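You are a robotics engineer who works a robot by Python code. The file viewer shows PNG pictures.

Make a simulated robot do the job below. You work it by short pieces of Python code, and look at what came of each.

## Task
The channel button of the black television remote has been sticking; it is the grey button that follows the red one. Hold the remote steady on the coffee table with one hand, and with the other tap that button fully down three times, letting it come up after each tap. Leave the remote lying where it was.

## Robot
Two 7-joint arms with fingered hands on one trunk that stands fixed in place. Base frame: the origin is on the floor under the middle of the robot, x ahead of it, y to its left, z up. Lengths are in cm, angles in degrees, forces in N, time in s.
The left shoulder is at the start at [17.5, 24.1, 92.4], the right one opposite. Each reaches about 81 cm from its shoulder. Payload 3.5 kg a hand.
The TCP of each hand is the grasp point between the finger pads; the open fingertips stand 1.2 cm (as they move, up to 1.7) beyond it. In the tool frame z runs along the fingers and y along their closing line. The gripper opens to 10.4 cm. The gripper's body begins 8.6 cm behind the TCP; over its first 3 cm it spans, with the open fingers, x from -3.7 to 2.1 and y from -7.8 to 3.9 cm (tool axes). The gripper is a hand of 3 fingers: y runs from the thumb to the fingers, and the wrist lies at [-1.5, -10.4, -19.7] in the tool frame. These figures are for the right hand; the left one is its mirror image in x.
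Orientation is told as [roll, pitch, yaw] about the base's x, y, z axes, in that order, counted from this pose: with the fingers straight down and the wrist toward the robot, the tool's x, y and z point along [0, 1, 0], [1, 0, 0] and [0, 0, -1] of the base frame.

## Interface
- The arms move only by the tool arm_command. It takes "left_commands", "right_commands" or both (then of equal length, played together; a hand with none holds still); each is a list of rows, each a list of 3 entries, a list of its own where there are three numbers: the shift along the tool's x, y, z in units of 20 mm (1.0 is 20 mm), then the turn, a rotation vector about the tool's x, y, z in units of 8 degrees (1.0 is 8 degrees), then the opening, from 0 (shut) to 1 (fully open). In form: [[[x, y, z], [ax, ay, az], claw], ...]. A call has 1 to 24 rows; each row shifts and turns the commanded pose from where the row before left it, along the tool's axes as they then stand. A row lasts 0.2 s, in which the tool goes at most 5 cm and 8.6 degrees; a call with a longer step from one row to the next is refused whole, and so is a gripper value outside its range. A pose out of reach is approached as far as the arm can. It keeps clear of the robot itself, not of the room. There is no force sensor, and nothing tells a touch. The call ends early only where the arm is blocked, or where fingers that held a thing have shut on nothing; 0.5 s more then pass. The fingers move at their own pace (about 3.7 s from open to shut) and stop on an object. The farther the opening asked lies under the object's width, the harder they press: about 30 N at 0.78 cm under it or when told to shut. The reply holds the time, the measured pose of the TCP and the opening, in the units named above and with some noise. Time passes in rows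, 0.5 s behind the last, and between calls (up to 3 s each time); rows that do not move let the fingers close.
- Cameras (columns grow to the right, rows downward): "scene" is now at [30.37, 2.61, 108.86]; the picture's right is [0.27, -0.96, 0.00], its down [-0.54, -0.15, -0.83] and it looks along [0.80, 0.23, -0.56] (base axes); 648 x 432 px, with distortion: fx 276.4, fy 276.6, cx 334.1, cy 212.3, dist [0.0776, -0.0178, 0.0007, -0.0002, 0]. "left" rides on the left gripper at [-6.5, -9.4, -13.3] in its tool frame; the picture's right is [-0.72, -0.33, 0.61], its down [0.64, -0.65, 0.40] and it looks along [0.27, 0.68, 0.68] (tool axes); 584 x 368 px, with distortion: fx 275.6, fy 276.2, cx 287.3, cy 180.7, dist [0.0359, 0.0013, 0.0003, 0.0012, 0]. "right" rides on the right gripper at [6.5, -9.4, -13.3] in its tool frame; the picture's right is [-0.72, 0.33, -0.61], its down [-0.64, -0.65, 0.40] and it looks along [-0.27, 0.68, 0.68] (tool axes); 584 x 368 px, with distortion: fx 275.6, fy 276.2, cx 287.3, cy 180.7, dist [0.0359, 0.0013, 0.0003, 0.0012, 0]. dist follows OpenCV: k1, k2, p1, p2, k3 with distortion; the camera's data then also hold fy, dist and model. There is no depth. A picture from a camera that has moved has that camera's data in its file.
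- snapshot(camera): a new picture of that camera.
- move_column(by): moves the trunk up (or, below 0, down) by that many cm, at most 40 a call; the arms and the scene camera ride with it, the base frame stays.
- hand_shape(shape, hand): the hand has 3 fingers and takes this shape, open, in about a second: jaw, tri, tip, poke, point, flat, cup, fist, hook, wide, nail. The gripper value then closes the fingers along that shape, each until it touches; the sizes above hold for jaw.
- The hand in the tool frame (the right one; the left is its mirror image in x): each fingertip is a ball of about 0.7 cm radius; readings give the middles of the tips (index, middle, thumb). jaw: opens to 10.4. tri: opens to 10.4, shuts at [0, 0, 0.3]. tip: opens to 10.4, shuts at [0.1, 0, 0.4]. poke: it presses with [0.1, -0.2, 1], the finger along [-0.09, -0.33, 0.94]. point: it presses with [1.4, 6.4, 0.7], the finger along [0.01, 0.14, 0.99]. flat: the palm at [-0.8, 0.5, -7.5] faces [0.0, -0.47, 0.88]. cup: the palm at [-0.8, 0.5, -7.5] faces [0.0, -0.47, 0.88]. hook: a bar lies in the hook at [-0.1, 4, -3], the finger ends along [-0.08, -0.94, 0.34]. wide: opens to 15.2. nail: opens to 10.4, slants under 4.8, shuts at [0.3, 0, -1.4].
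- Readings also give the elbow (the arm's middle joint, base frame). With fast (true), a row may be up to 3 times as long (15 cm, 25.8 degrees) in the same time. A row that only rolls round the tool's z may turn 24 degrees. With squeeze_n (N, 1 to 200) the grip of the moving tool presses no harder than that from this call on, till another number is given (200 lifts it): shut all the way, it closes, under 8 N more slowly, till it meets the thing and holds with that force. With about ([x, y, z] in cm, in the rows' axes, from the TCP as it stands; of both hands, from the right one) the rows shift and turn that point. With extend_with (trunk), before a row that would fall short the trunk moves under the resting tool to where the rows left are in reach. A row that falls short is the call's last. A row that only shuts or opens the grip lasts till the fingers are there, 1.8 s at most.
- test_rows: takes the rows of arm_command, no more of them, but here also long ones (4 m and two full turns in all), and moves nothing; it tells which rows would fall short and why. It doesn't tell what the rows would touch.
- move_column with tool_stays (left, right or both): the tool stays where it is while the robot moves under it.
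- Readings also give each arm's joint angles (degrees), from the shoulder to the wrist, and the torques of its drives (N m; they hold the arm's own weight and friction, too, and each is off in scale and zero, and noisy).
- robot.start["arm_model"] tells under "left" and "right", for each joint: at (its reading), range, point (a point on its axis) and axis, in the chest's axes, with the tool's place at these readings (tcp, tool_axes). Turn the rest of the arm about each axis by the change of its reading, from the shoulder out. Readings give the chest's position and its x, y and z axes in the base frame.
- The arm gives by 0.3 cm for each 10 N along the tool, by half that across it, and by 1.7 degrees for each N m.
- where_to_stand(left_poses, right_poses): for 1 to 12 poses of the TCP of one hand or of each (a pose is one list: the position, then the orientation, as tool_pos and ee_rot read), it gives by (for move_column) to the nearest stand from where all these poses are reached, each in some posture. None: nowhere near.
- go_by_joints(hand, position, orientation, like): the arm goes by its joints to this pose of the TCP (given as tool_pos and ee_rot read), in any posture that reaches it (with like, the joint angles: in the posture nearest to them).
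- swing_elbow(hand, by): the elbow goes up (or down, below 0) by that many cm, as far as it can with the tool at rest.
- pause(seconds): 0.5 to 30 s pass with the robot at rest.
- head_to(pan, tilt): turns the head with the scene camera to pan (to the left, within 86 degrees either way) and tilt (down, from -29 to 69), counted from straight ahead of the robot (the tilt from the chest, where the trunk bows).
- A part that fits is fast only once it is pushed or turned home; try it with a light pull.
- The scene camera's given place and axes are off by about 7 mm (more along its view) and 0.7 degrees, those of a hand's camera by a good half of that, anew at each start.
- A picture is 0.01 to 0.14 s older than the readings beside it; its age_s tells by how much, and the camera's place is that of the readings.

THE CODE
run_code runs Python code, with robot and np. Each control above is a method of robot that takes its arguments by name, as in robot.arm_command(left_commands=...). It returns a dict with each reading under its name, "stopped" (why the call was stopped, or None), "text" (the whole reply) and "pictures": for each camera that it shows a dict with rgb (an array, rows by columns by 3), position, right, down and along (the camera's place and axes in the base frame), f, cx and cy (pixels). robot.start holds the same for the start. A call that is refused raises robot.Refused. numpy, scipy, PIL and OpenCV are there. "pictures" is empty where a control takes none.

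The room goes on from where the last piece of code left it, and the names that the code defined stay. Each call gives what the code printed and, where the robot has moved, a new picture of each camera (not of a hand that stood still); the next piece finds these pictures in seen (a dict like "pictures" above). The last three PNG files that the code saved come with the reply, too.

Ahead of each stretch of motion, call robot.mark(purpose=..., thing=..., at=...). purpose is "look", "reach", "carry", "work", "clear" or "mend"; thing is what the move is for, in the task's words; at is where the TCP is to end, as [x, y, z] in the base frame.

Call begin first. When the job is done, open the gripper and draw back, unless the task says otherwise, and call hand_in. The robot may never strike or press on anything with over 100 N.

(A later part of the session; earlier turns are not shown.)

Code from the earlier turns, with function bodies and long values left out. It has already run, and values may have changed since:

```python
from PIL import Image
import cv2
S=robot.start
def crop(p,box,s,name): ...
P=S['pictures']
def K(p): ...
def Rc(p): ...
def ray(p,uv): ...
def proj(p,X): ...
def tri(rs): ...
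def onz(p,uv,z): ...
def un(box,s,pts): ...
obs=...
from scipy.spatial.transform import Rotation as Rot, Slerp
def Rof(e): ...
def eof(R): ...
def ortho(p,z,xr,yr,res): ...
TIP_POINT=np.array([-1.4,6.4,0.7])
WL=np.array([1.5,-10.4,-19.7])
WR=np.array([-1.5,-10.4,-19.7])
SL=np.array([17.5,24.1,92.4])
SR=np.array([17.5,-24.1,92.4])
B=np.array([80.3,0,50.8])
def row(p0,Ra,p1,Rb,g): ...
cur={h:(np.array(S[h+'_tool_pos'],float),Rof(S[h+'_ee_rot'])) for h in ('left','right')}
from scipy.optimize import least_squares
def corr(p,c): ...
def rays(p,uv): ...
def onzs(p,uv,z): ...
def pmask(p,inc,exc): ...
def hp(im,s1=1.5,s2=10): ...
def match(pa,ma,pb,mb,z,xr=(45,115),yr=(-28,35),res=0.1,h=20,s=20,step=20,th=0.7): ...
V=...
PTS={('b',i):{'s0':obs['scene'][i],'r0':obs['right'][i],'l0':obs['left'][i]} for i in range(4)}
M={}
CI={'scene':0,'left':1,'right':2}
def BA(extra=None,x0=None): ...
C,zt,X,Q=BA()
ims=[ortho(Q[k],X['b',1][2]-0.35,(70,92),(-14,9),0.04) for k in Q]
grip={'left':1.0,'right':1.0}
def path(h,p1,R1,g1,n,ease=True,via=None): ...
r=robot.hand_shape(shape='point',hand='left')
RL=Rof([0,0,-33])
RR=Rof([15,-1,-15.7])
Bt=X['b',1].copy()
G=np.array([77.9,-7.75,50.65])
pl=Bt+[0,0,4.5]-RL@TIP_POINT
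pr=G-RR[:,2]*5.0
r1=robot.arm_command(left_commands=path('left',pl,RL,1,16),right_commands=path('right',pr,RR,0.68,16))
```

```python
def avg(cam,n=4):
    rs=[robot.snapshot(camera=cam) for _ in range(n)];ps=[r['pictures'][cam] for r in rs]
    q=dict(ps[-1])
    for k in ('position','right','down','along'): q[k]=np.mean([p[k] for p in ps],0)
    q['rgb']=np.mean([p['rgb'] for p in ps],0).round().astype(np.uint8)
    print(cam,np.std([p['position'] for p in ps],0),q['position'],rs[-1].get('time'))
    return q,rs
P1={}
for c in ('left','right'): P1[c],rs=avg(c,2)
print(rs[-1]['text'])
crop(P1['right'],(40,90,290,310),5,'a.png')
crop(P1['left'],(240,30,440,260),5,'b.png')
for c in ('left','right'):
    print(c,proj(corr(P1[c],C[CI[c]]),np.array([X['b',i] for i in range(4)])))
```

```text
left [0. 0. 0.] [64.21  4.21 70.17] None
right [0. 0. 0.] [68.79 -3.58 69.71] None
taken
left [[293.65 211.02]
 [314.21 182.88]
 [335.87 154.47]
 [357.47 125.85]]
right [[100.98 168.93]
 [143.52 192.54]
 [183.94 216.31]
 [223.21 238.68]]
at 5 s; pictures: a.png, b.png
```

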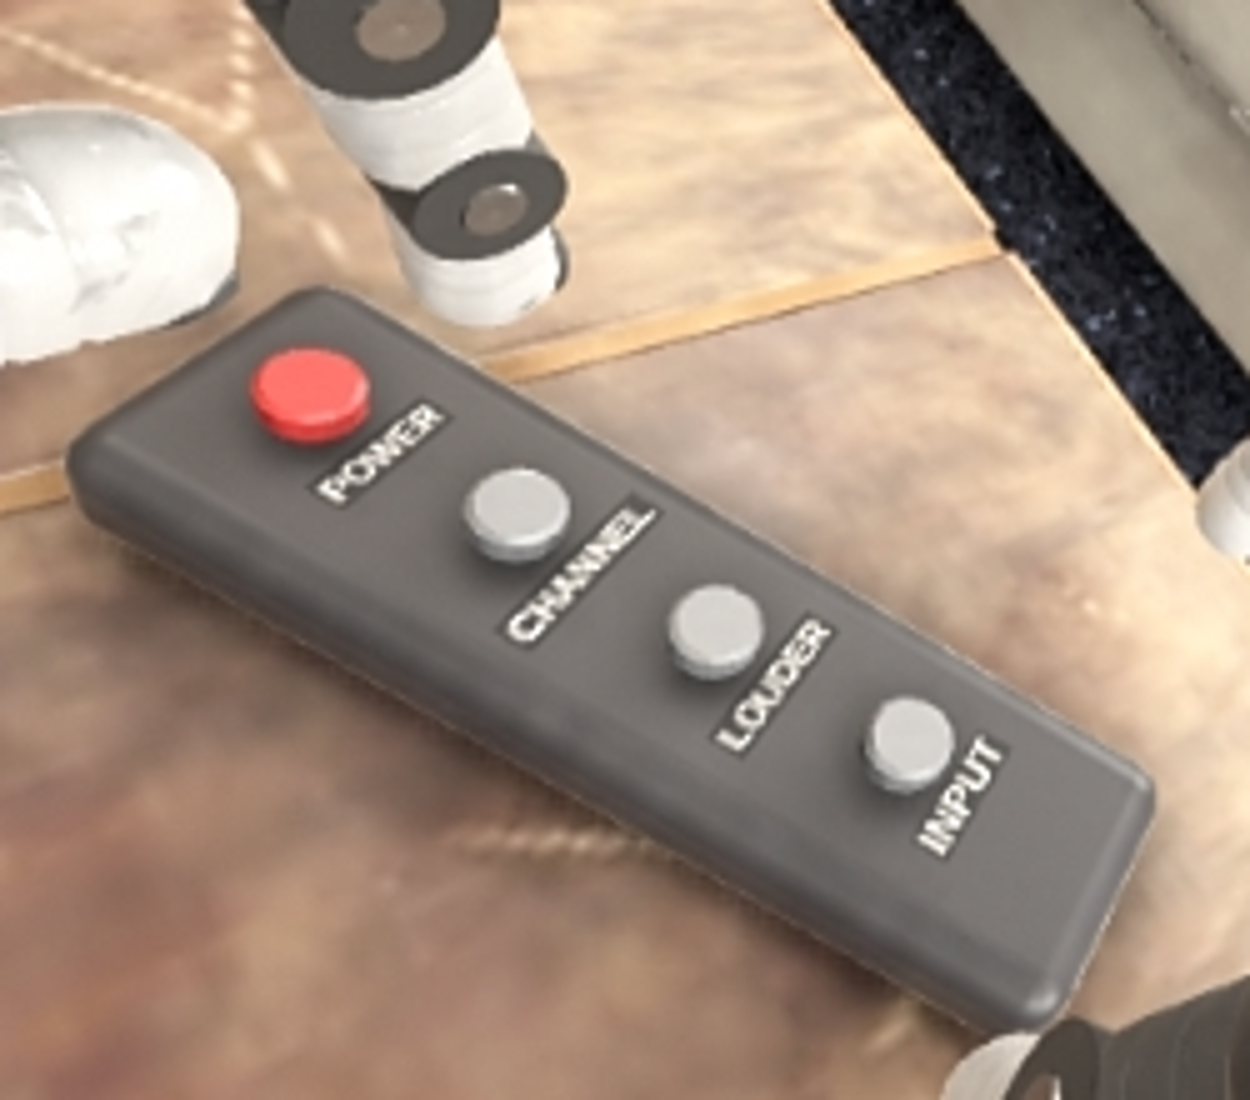

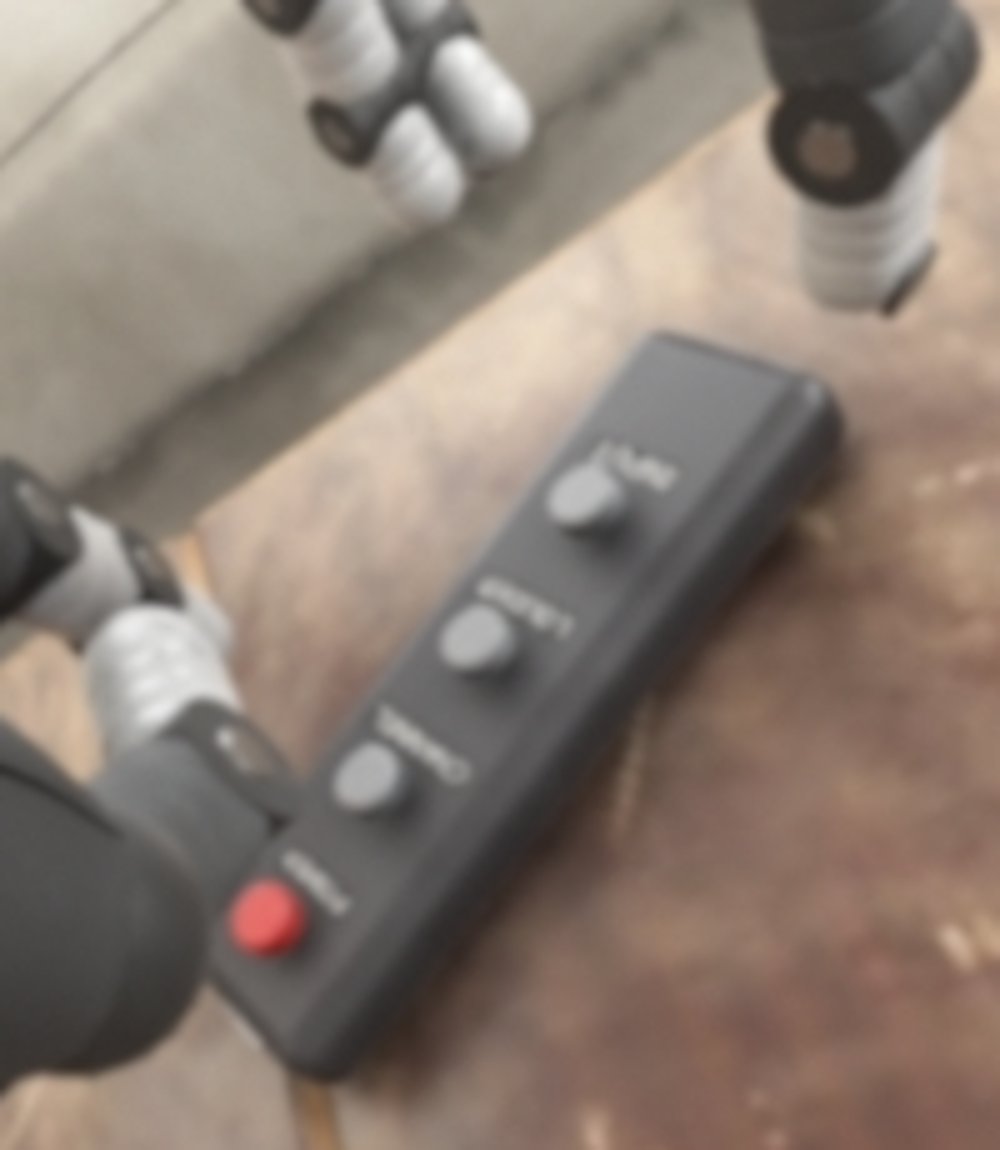

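```python
o_r=un((40,90),5,[(310,387),(518,508),(717,627),(910,739)])
o_l=un((240,30),5,[(265,916),(366,777),(473,637),(581,496)])
for i in range(4): PTS['b',i]['r1']=o_r[i];PTS['b',i]['l1']=o_l[i]
V['r1']=dict(cam='right',p=P1['right'],m=pmask(P1['right'],[(2,200),(50,200),(215,295),(222,340),(275,358),(370,335),(385,365),(2,365)],[])|pmask(P1['right'],[(80,2),(135,2),(300,225),(295,265),(278,275),(275,240),(145,160),(162,130),(135,70)],[]))
V['l1']=dict(cam='left',p=P1['left'],m=pmask(P1['left'],[(470,2),(581,2),(581,365),(75,365),(150,260),(310,255),(418,120),(442,50),(440,20)],[]))
Q={n:corr(V[n]['p'],C[CI[V[n]['cam']]]) for n in V}
for a,b in (('s0','r0'),('s0','l0'),('r0','l0'),('r1','l1'),('r1','r0'),('r1','l0'),('l1','l0'),('l1','r0'),('s0','l1'),('s0','r1')):
    M[a,b]=match(Q[a],V[a]['m'],Q[b],V[b]['m'],zt,s=10,h=16,th=0.75);print(a,b,None if M[a,b] is None else len(M[a,b][0]))
C,zt,X,Q=BA()
Bs=np.array([X['b',i] for i in range(4)])
u=(Bs[0]-Bs[3])*[1,1,0];u/=np.linalg.norm(u);w=np.array([u[1],-u[0],0]);print(u,w,np.degrees(np.arctan2(w[1],w[0])))
from PIL import ImageDraw
def over(p,box,s,name,lines=(),dots=(),balls=()):
    im=Image.fromarray(p['rgb']).crop(box);im=im.resize((im.width*s,im.height*s),Image.BICUBIC);d=ImageDraw.Draw(im)
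    f=lambda Y:[tuple(v) for v in (proj(p,Y)-box[:2]+.5)*s]
    for L in lines: d.line(f(np.array(L)),fill=(0,255,0))
    for q in dots:
        x,y=f(q)[0];d.ellipse([x-3,y-3,x+3,y+3],fill=(0,0,255))
    for c,rad in balls:
        v=c-p['position'];v=v/np.linalg.norm(v);a=np.cross(v,[0,0,1]);a/=np.linalg.norm(a);b=np.cross(v,a)
        d.line(f(np.array([c+rad*(a*np.cos(t)+b*np.sin(t)) for t in np.linspace(0,6.284,40)])),fill=(255,0,255))
    im.save(name);return im
def circ(c,r): return [c+r*np.array([np.cos(t),np.sin(t),0]) for t in np.linspace(0,6.284,40)]
def rect(z,hw=2.1,a=1.7,b=4.2):
    A=np.r_[Bs[0][:2],z]+a*u;E=np.r_[Bs[3][:2],z]-b*u
    return [A+hw*w,E+hw*w,E-hw*w,A-hw*w,A+hw*w]
def tips(r,h): return np.array(r[h+'_tool_pos'])+np.array(r[h+'_fingertips'])@Rof(r[h+'_ee_rot']).T
L=[rect(zt+.3),rect(zt+1.8)]+[circ(b,.65) for b in Bs]+[circ(Bs[1]-[0,0,.45],.65)]
bl=[(t,.7) for h in ('left','right') for t in tips(r1,h)];print(np.array([b[0] for b in bl]))
over(Q['r1'],(40,90,350,350),4,'a.png',L,Bs,bl);over(Q['l1'],(240,30,440,260),5,'b.png',L,Bs,bl);
```

```text
s0 r0 143
s0 l0 210
r0 l0 118
r1 l1 2
r1 r0 13
r1 l0 6
l1 l0 73
l1 r0 53
s0 l1 83
s0 r1 2
cost 144.86837928485016 2900 zt 48.26838778585879 0.2206421235966588
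[[ 0.88  0.15  0.06  0.25 -0.17 -0.34]
 [ 0.16  0.2   0.39  0.2  -0.24 -0.19]
 [ 0.19 -0.23  0.62 -0.02  0.11  0.01]]
[[ 0.01  0.    0.    0.01 -0.01 -0.01]
 [ 0.01  0.02  0.   -0.01  0.01  0.01]
 [ 0.01  0.03  0.05  0.02 -0.04 -0.02]
 [-0.01 -0.02  0.    0.01  0.   -0.01]
 [-0.   -0.03 -0.05  0.    0.02 -0.  ]]
('b', 0) [81.72  2.98 50.87] [0.15 0.13 0.23]
('b', 1) [80.82 -0.09 50.91] [0.15 0.13 0.24]
('b', 2) [79.88 -3.15 50.91] [0.14 0.12 0.24]
('b', 3) [79.04 -6.21 50.82] [0.14 0.12 0.24]
[0.28 0.96 0.  ] [ 0.96 -0.28  0.  ] -16.2842769301365
[[ 80.27  -0.05  57.01]
 [ 75.62   5.72  62.56]
 [ 77.21   1.42  59.47]
 [ 81.59  -9.41  55.21]
 [ 81.19 -10.94  54.84]
 [ 73.96  -7.86  54.94]]
at 5 s; pictures: a.png, b.png
```

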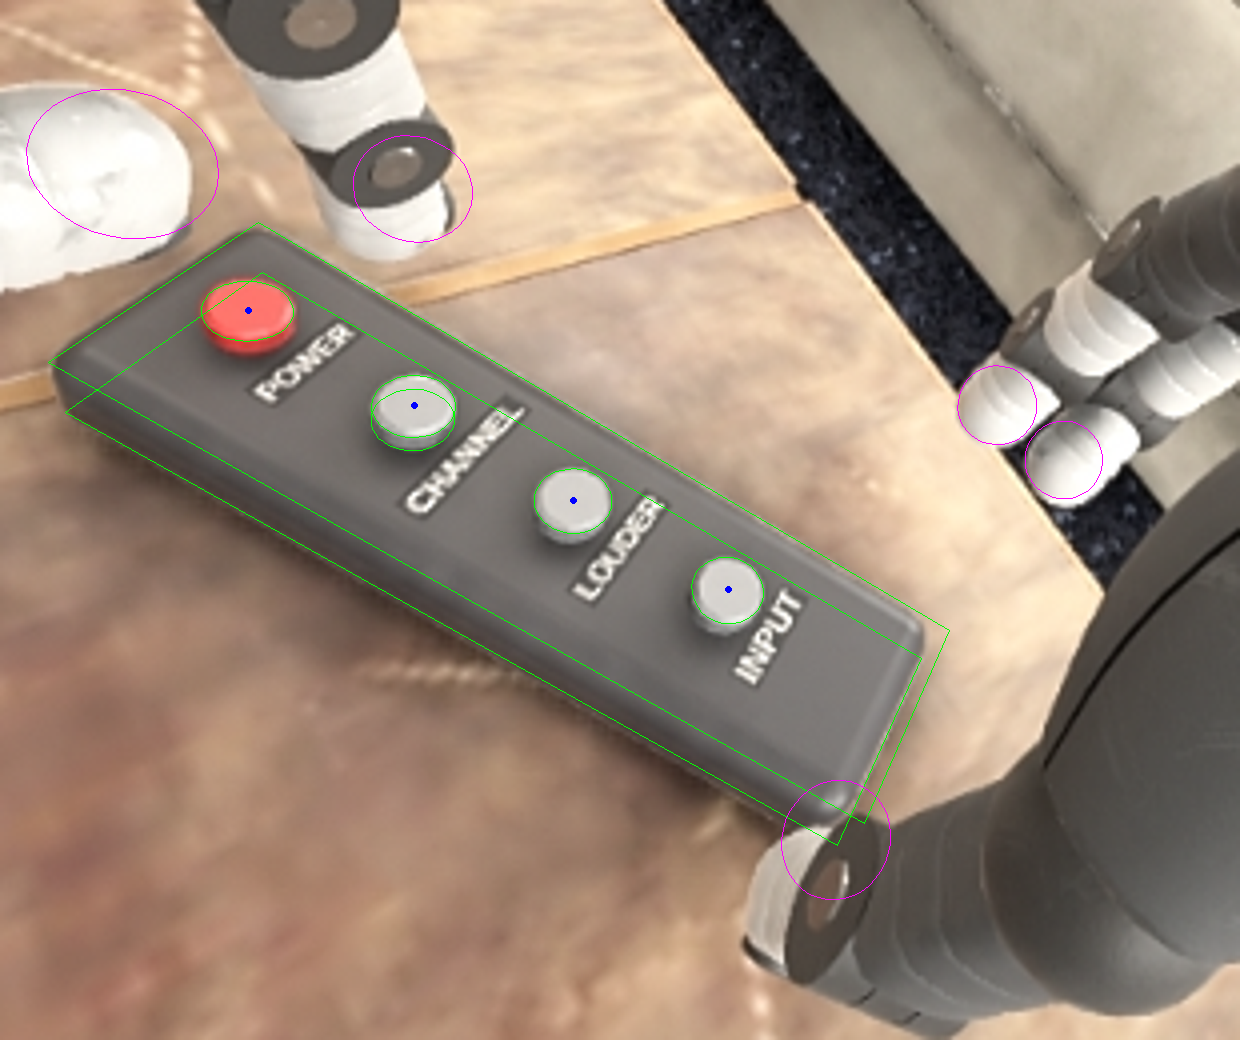

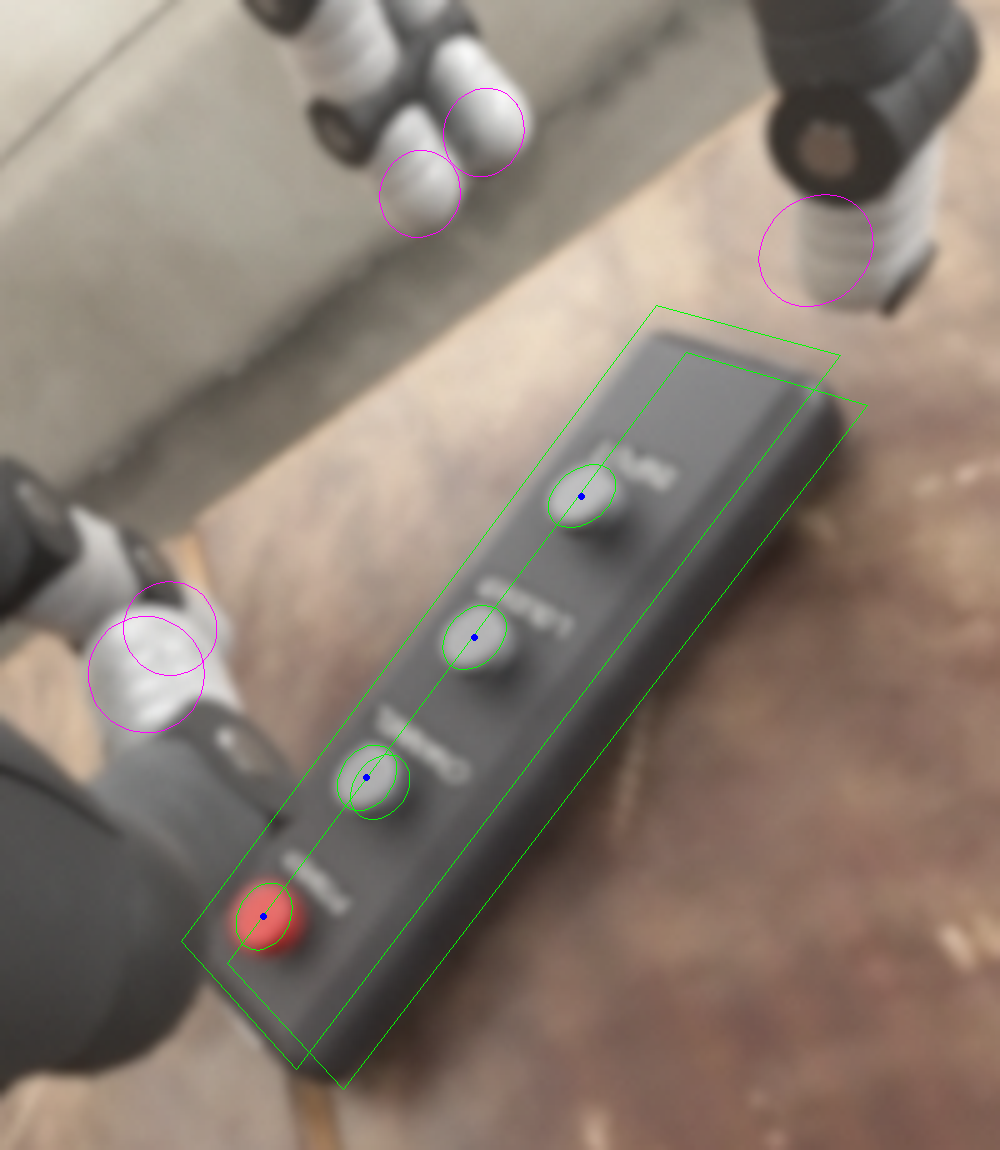

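```python
Z=lambda g:[[0,0,0],[0,0,0],g]
print(robot.test_rows(left_commands=[Z(1)],right_commands=[Z(.68)])['text'])
def toolpt(r,h,v): return np.array(r[h+'_tool_pos'])+Rof(r[h+'_ee_rot'])@np.array(v)
li=toolpt(r1,'left',[-1.4,6.35,0]);ri=toolpt(r1,'right',[.6,4.15,.42]);rm=toolpt(r1,'right',[-1.1,4.15,.42])
print(li,ri,rm)
FT=[('r1',li,un((40,90),4,[(388,207)])[0]),('l1',li,un((240,30),5,[(185,632)])[0]),
    ('l1',ri,un((240,30),5,[(424,180)])[0]),('l1',rm,un((240,30),5,[(490,125)])[0]),
    ('r1',ri,un((40,90),4,[(998,405)])[0]),('r1',rm,un((40,90),4,[(1066,465)])[0])]
def ex(C,zt,X,Q): return np.concatenate([(proj(Q[v],p)[0]-uv)/2.0 for v,p,uv in FT])
C,zt,X,Q=BA(ex);print(ex(C,zt,X,Q)*2)
```

```text
every row is in reach
left fingertips at the last pose, as now bent (base frame): [[80.1, 0.0, 56.9], [75.5, 5.7, 62.6], [77.1, 1.5, 59.6]]
right fingertips at the last pose, as now bent (base frame): [[81.5, -9.5, 55.3], [81.1, -11.1, 54.8], [73.8, -7.9, 55.0]]
[80.29 -0.07 56.88] [81.76 -9.43 55.24] [ 81.32 -11.02  54.8 ]
cost 150.15410153049737 2912 zt 48.15294996073836 0.11166945209568277
[[ 0.87  0.02  0.3   0.29 -0.28 -0.39]
 [ 0.07  0.13  0.65  0.13 -0.31 -0.25]
 [ 0.24 -0.36  0.84  0.07  0.1  -0.05]]
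[[ 0.01  0.    0.    0.01 -0.01 -0.01]
 [ 0.02  0.03 -0.02 -0.01  0.01  0.02]
 [ 0.03  0.    0.05 -0.   -0.06 -0.02]
 [-0.01 -0.03  0.02  0.01  0.   -0.02]
 [-0.03  0.   -0.04  0.02  0.03 -0.01]]
('b', 0) [82.01  2.92 50.75] [0.12 0.06 0.14]
('b', 1) [81.1  -0.15 50.78] [0.11 0.06 0.14]
('b', 2) [80.15 -3.22 50.79] [0.11 0.06 0.14]
('b', 3) [79.3  -6.28 50.7 ] [0.11 0.06 0.14]
[ 3.65 -1.12 -0.84  0.34 -1.14  2.13 -0.53  0.75 -0.29 -0.26 -0.35 -0.32]
at 5 s; pictures: scene
```

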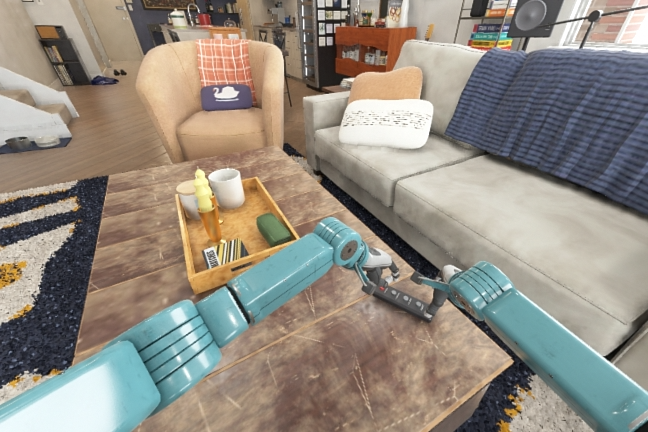

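```python
Bt=np.array([81.0,-0.12,50.8]);G=np.array([78.72,-7.8,49.8]);RR=Rof([15,-1,-16.3])
pl=Bt+[0,0,2.0]-RL@TIP_POINT
print(robot.test_rows(left_commands=[row(*cur['left'],pl-[0,0,3.5],RL,1)],right_commands=[row(*cur['right'],G,RR,.6)])['text'])
robot.mark(purpose='reach',thing='black television remote',at=G.tolist())
r2=robot.arm_command(left_commands=path('left',pl,RL,1,7),right_commands=path('right',G,RR,0.62,7,via=G+[0,-0.3,2.8]))
print(r2['text']);print(pl,G)
```

```text
every row is in reach
left fingertips at the last pose, as now bent (base frame): [[81.0, -0.1, 50.0], [76.4, 5.6, 55.7], [78.0, 1.4, 52.7]]
right fingertips at the last pose, as now bent (base frame): [[82.8, -8.4, 49.6], [82.3, -9.9, 49.2], [75.1, -6.7, 49.3]]
time: 7.2
left_tool_pos: [76.37, 4.45, 53.47]
left_ee_rot: [-0.2, -0.1, -32.8]
left_gripper_width: 0.0
left_shape: point
left_fingertips: [[-1.39, 6.32, -0.13], [0.91, -0.71, -5.7], [-1.83, 2.96, -2.6]]
left_joint angles: [80.9, 2.9, -48.6, 44.3, 42.4, -50.3, -4.7]
left_joint torques: [15.92, -1.97, 2.69, 3.33, 0.29, 0.6, -0.24]
left_elbow: [43.3, 23.77, 76.71]
right_tool_pos: [78.58, -7.75, 49.74]
right_ee_rot: [15.0, -1.1, -16.2]
right_gripper_width: 6.45
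right_shape: jaw
right_fingertips: [[0.57, 3.93, 0.43], [-1.05, 4.01, 0.39], [-0.02, -4.14, 0.29]]
right_joint angles: [78.9, 4.2, -59.1, 42.7, 19.3, -45.9, 66.5]
right_joint torques: [14.16, -0.89, 1.85, 4.11, -0.3, 0.56, 0.14]
right_elbow: [42.81, -23.86, 75.73]
left joints allow a turn about the tool's z of: [10.0, -60.0]
right joints allow a turn about the tool's z of: [20.0, -30.0]
trunk travel left (down, up): [-2.7, 72.7]
chest position: [15.69, 0.02, 93.24]
chest axes: [[0.8998, 0.0, -0.4363], [0.0, 1.0, 0.0], [0.4363, 0.0, 0.8998]]
head pan, tilt: [15.8, 34.1]
[76.4   4.54 53.5 ] [78.72 -7.8  49.8 ]
at 7 s; pictures: scene, right, left
```

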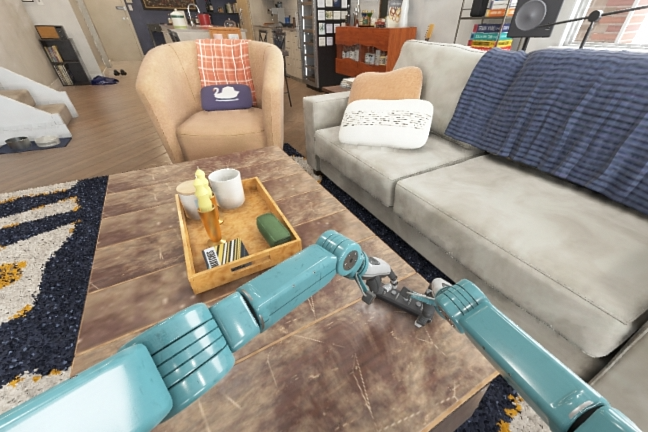

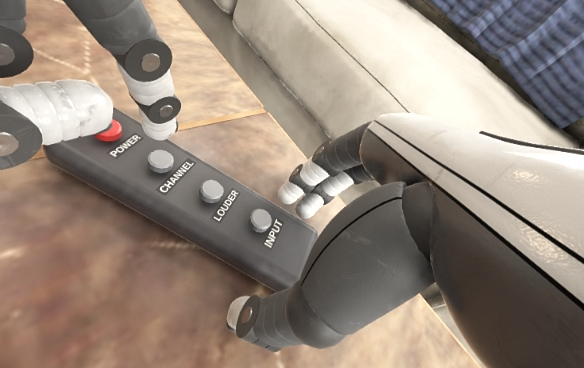

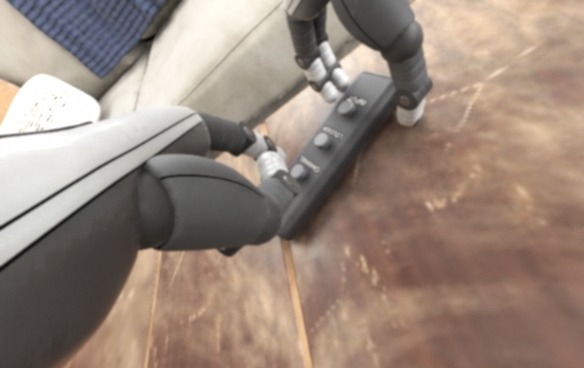

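```python
P2={c:seen[c] for c in seen}
Bs=np.array([X['b',i] for i in range(4)])
L=[rect(zt+.3,2.05,1.7,3.9),rect(zt+1.8,2.05,1.7,3.9)]+[circ(b,.65) for b in Bs]
bl=[(t,.7) for h in ('left','right') for t in tips(r2,h)];print(np.array([b[0] for b in bl]))
over(corr(P2['right'],C[2]),(40,60,350,350),4,'a.png',L,Bs,bl);over(corr(P2['left'],C[1]),(240,40,440,250),5,'b.png',L,Bs,bl)
crop(P2['scene'],(350,250,460,335),9,'c.png')
```

```text
[[80.93 -0.14 53.62]
 [76.27  5.62 59.17]
 [77.87  1.32 56.08]
 [82.54 -8.21 49.55]
 [82.19 -9.75 49.17]
 [74.63 -6.54 49.38]]
at 7 s; pictures: a.png, b.png, c.png
```

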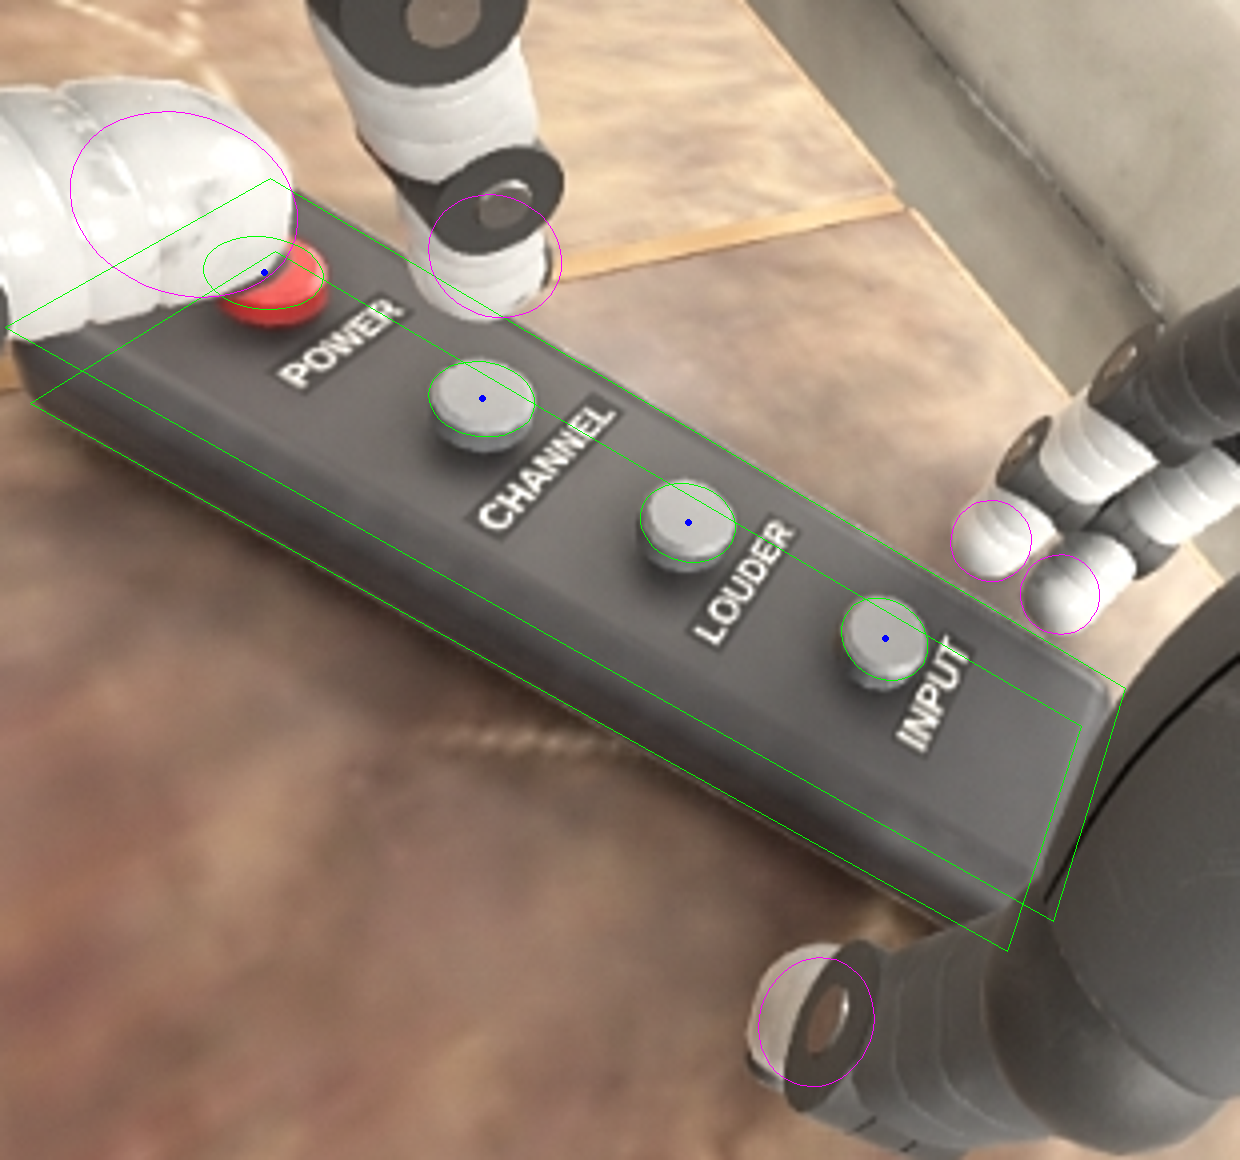

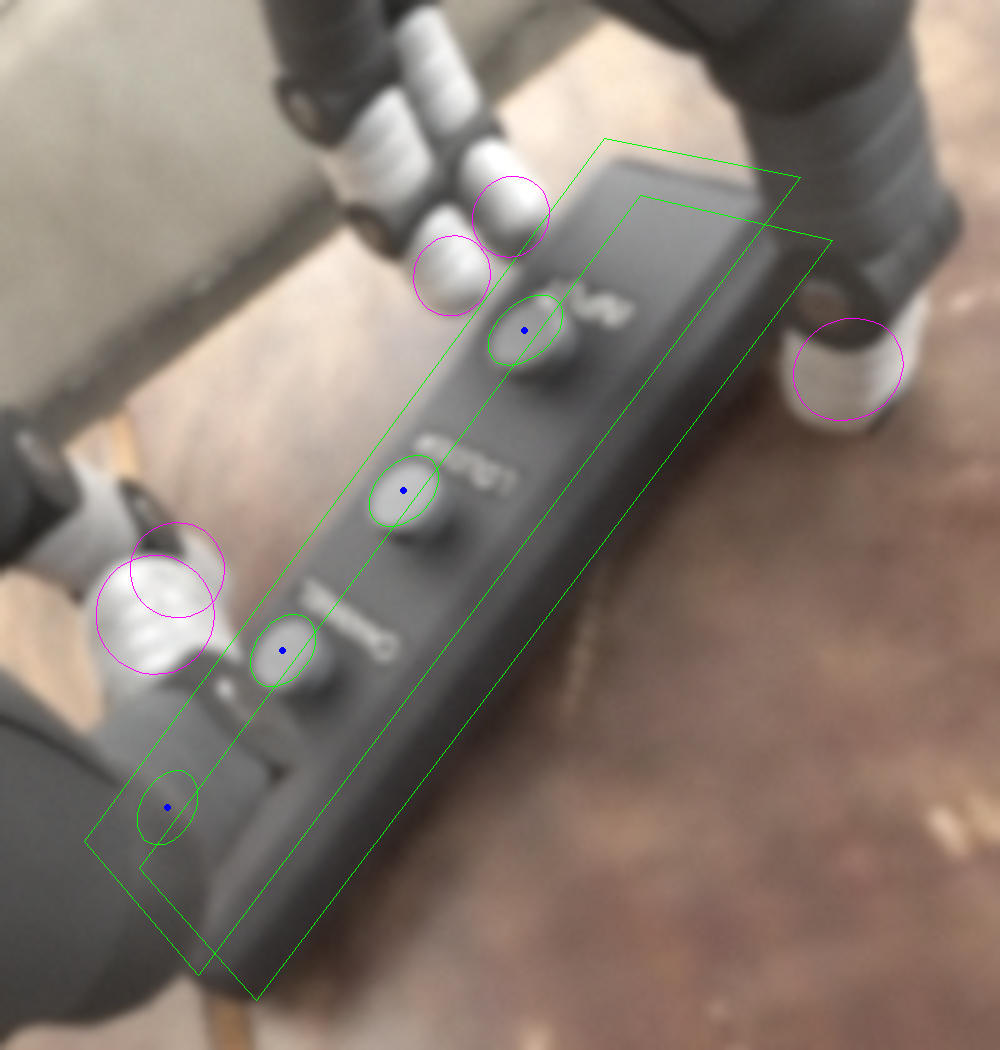

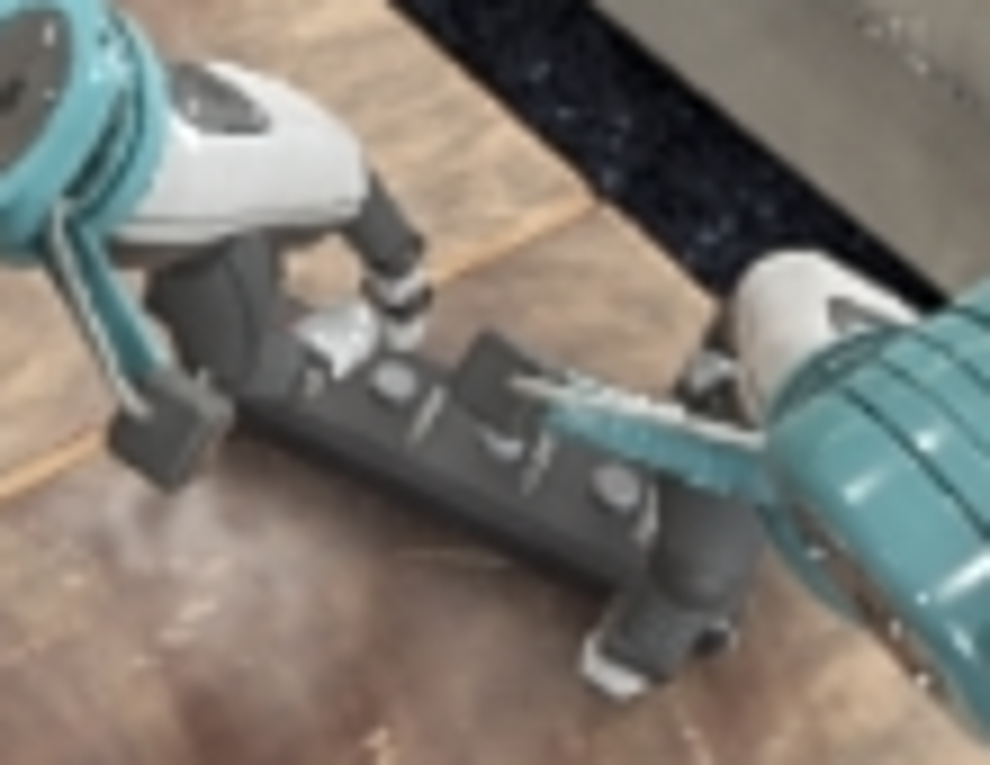

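```python
G2=G+0.15*w
robot.mark(purpose='work',thing='hold the black television remote steady on the coffee table',at=G2.tolist())
rows=path('right',G2,RR,0.5,2,ease=False)+[Z(0.0)];grip['right']=0.0
r3=robot.arm_command(right_commands=rows,squeeze_n=9);print(r3['text'])
def show(r,tag=''):
    Pn={c:robot.snapshot(camera=c)['pictures'][c] for c in ('left','right')}
    bl=[(t,.7) for h in ('left','right') for t in tips(r,h)];print(np.array([b[0] for b in bl]))
    over(corr(Pn['right'],C[2]),(40,60,350,350),4,'a%s.png'%tag,[circ(b,.65) for b in Bs],Bs,bl);over(corr(Pn['left'],C[1]),(240,40,440,250),5,'b%s.png'%tag,[circ(b,.65) for b in Bs],Bs,bl)
    return Pn
P3=show(r3)
```

```text
time: 9.3
left_tool_pos: [76.38, 4.45, 53.49]
left_ee_rot: [-0.1, -0.1, -32.8]
left_gripper_width: 0.0
left_shape: point
left_fingertips: [[-1.39, 6.32, -0.13], [0.91, -0.71, -5.7], [-1.83, 2.96, -2.6]]
left_joint angles: [80.9, 2.9, -48.6, 44.3, 42.4, -50.3, -4.7]
left_joint torques: [15.46, -1.25, 2.55, 3.27, 0.2, 0.51, -0.2]
left_elbow: [43.3, 23.77, 76.71]
right_tool_pos: [78.85, -8.0, 49.68]
right_ee_rot: [15.0, -1.1, -16.2]
right_gripper_width: 4.19
right_shape: jaw
right_fingertips: [[0.6, 2.84, 0.38], [-1.21, 2.79, 0.39], [-0.04, -2.88, 0.33]]
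right_joint angles: [79.2, 4.1, -59.0, 42.0, 19.6, -45.6, 66.1]
right_joint torques: [14.33, -1.32, 1.84, 3.71, -0.29, 0.64, 0.13]
right_elbow: [42.54, -23.66, 75.56]
right joints allow a turn about the tool's z of: [20.0, -30.0]
trunk travel left (down, up): [-2.7, 72.7]
chest position: [15.69, 0.02, 93.24]
chest axes: [[0.8998, 0.0, -0.4363], [0.0, 1.0, 0.0], [0.4363, 0.0, 0.8998]]
head pan, tilt: [15.8, 34.1]
[[80.94 -0.14 53.63]
 [76.27  5.61 59.19]
 [77.88  1.31 56.1 ]
 [81.77 -8.14 49.52]
 [81.24 -9.81 49.04]
 [76.1  -7.15 49.3 ]]
at 9 s; pictures: scene, right, a.png, b.png
```

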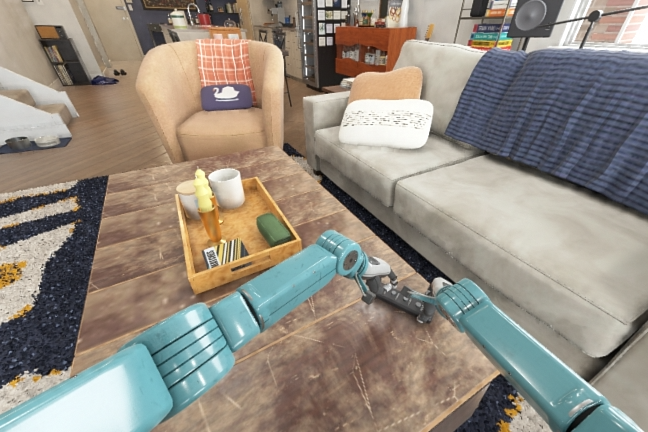

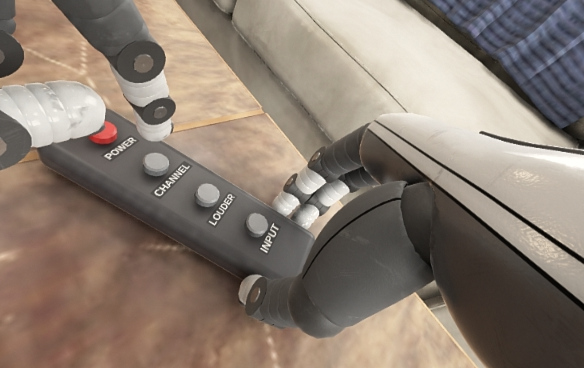

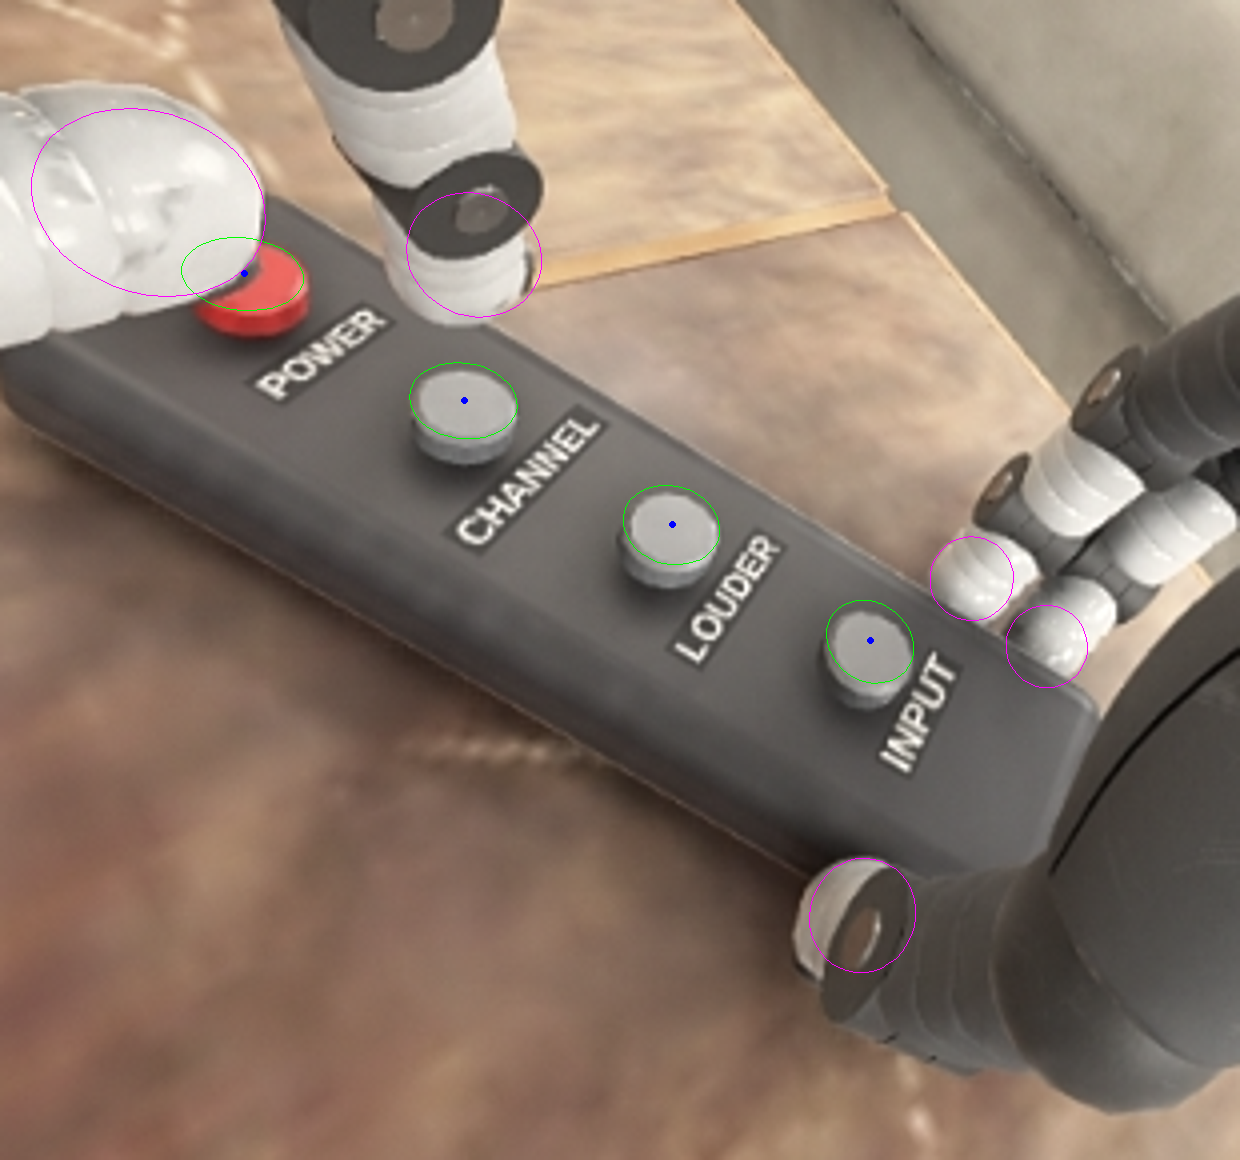

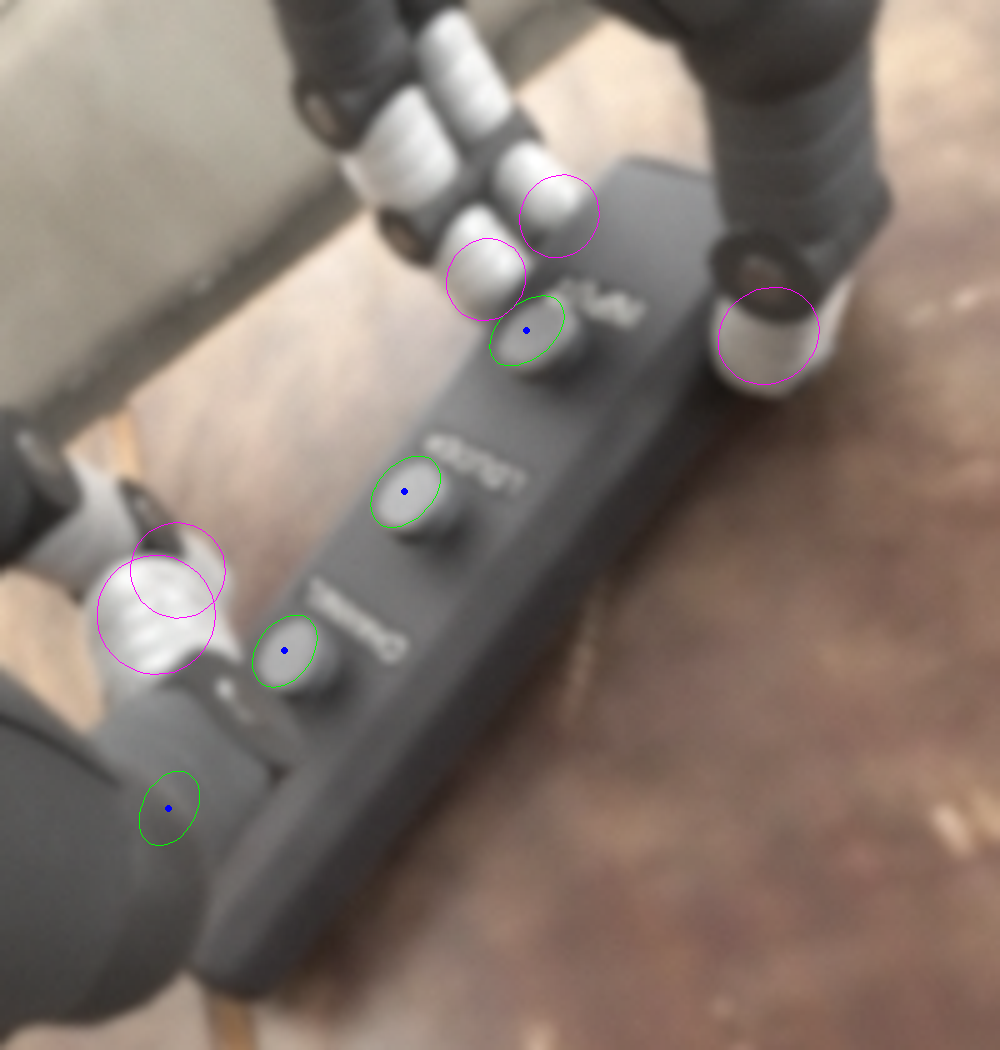

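```python
dn=pl+[0.0,-0.1,-3.0]
robot.mark(purpose='work',thing='tap the channel button fully down (first tap)',at=dn.tolist())
r4=robot.arm_command(left_commands=path('left',dn,RL,1,5,via=pl+[0,-0.1,-1.8]));print(r4['text']);print(dn)
P4=show(r4)
crop(P4['right'],(100,100,230,220),8,'c.png')
```

```text
time: 10.7
left_tool_pos: [76.65, 4.35, 50.86]
left_ee_rot: [-0.3, -0.8, -32.9]
left_gripper_width: 0.0
left_shape: point
left_fingertips: [[-1.39, 6.32, -0.13], [0.91, -0.71, -5.7], [-1.83, 2.96, -2.6]]
left_joint angles: [80.7, -0.1, -47.9, 35.8, 44.1, -44.0, -9.8]
left_joint torques: [11.55, -1.19, 1.14, 2.07, 0.0, 0.04, -0.21]
left_elbow: [43.41, 21.95, 76.54]
right_tool_pos: [78.83, -8.02, 49.69]
right_ee_rot: [15.0, -1.1, -16.3]
right_gripper_width: 4.12
right_shape: jaw
right_fingertips: [[0.6, 2.84, 0.38], [-1.21, 2.79, 0.39], [-0.04, -2.88, 0.33]]
right_joint angles: [79.2, 4.0, -59.0, 41.8, 19.5, -45.5, 66.1]
right_joint torques: [14.53, -1.84, 1.77, 4.54, -0.12, 0.59, 0.11]
right_elbow: [42.68, -23.79, 75.59]
left joints allow a turn about the tool's z of: [0.0, -50.0]
trunk travel left (down, up): [-2.7, 72.7]
chest position: [15.6, 0.04, 93.36]
chest axes: [[0.9002, 0.0, -0.4355], [0.0, 1.0, -0.0001], [0.4355, 0.0, 0.9002]]
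head pan, tilt: [15.8, 34.1]
[76.4   4.44 50.5 ]
[[81.2  -0.25 51.09]
 [76.5   5.57 56.54]
 [78.12  1.24 53.51]
 [81.75 -8.17 49.53]
 [81.22 -9.83 49.05]
 [76.09 -7.17 49.31]]
at 11 s; pictures: scene, left, a.png, b.png, c.png
```

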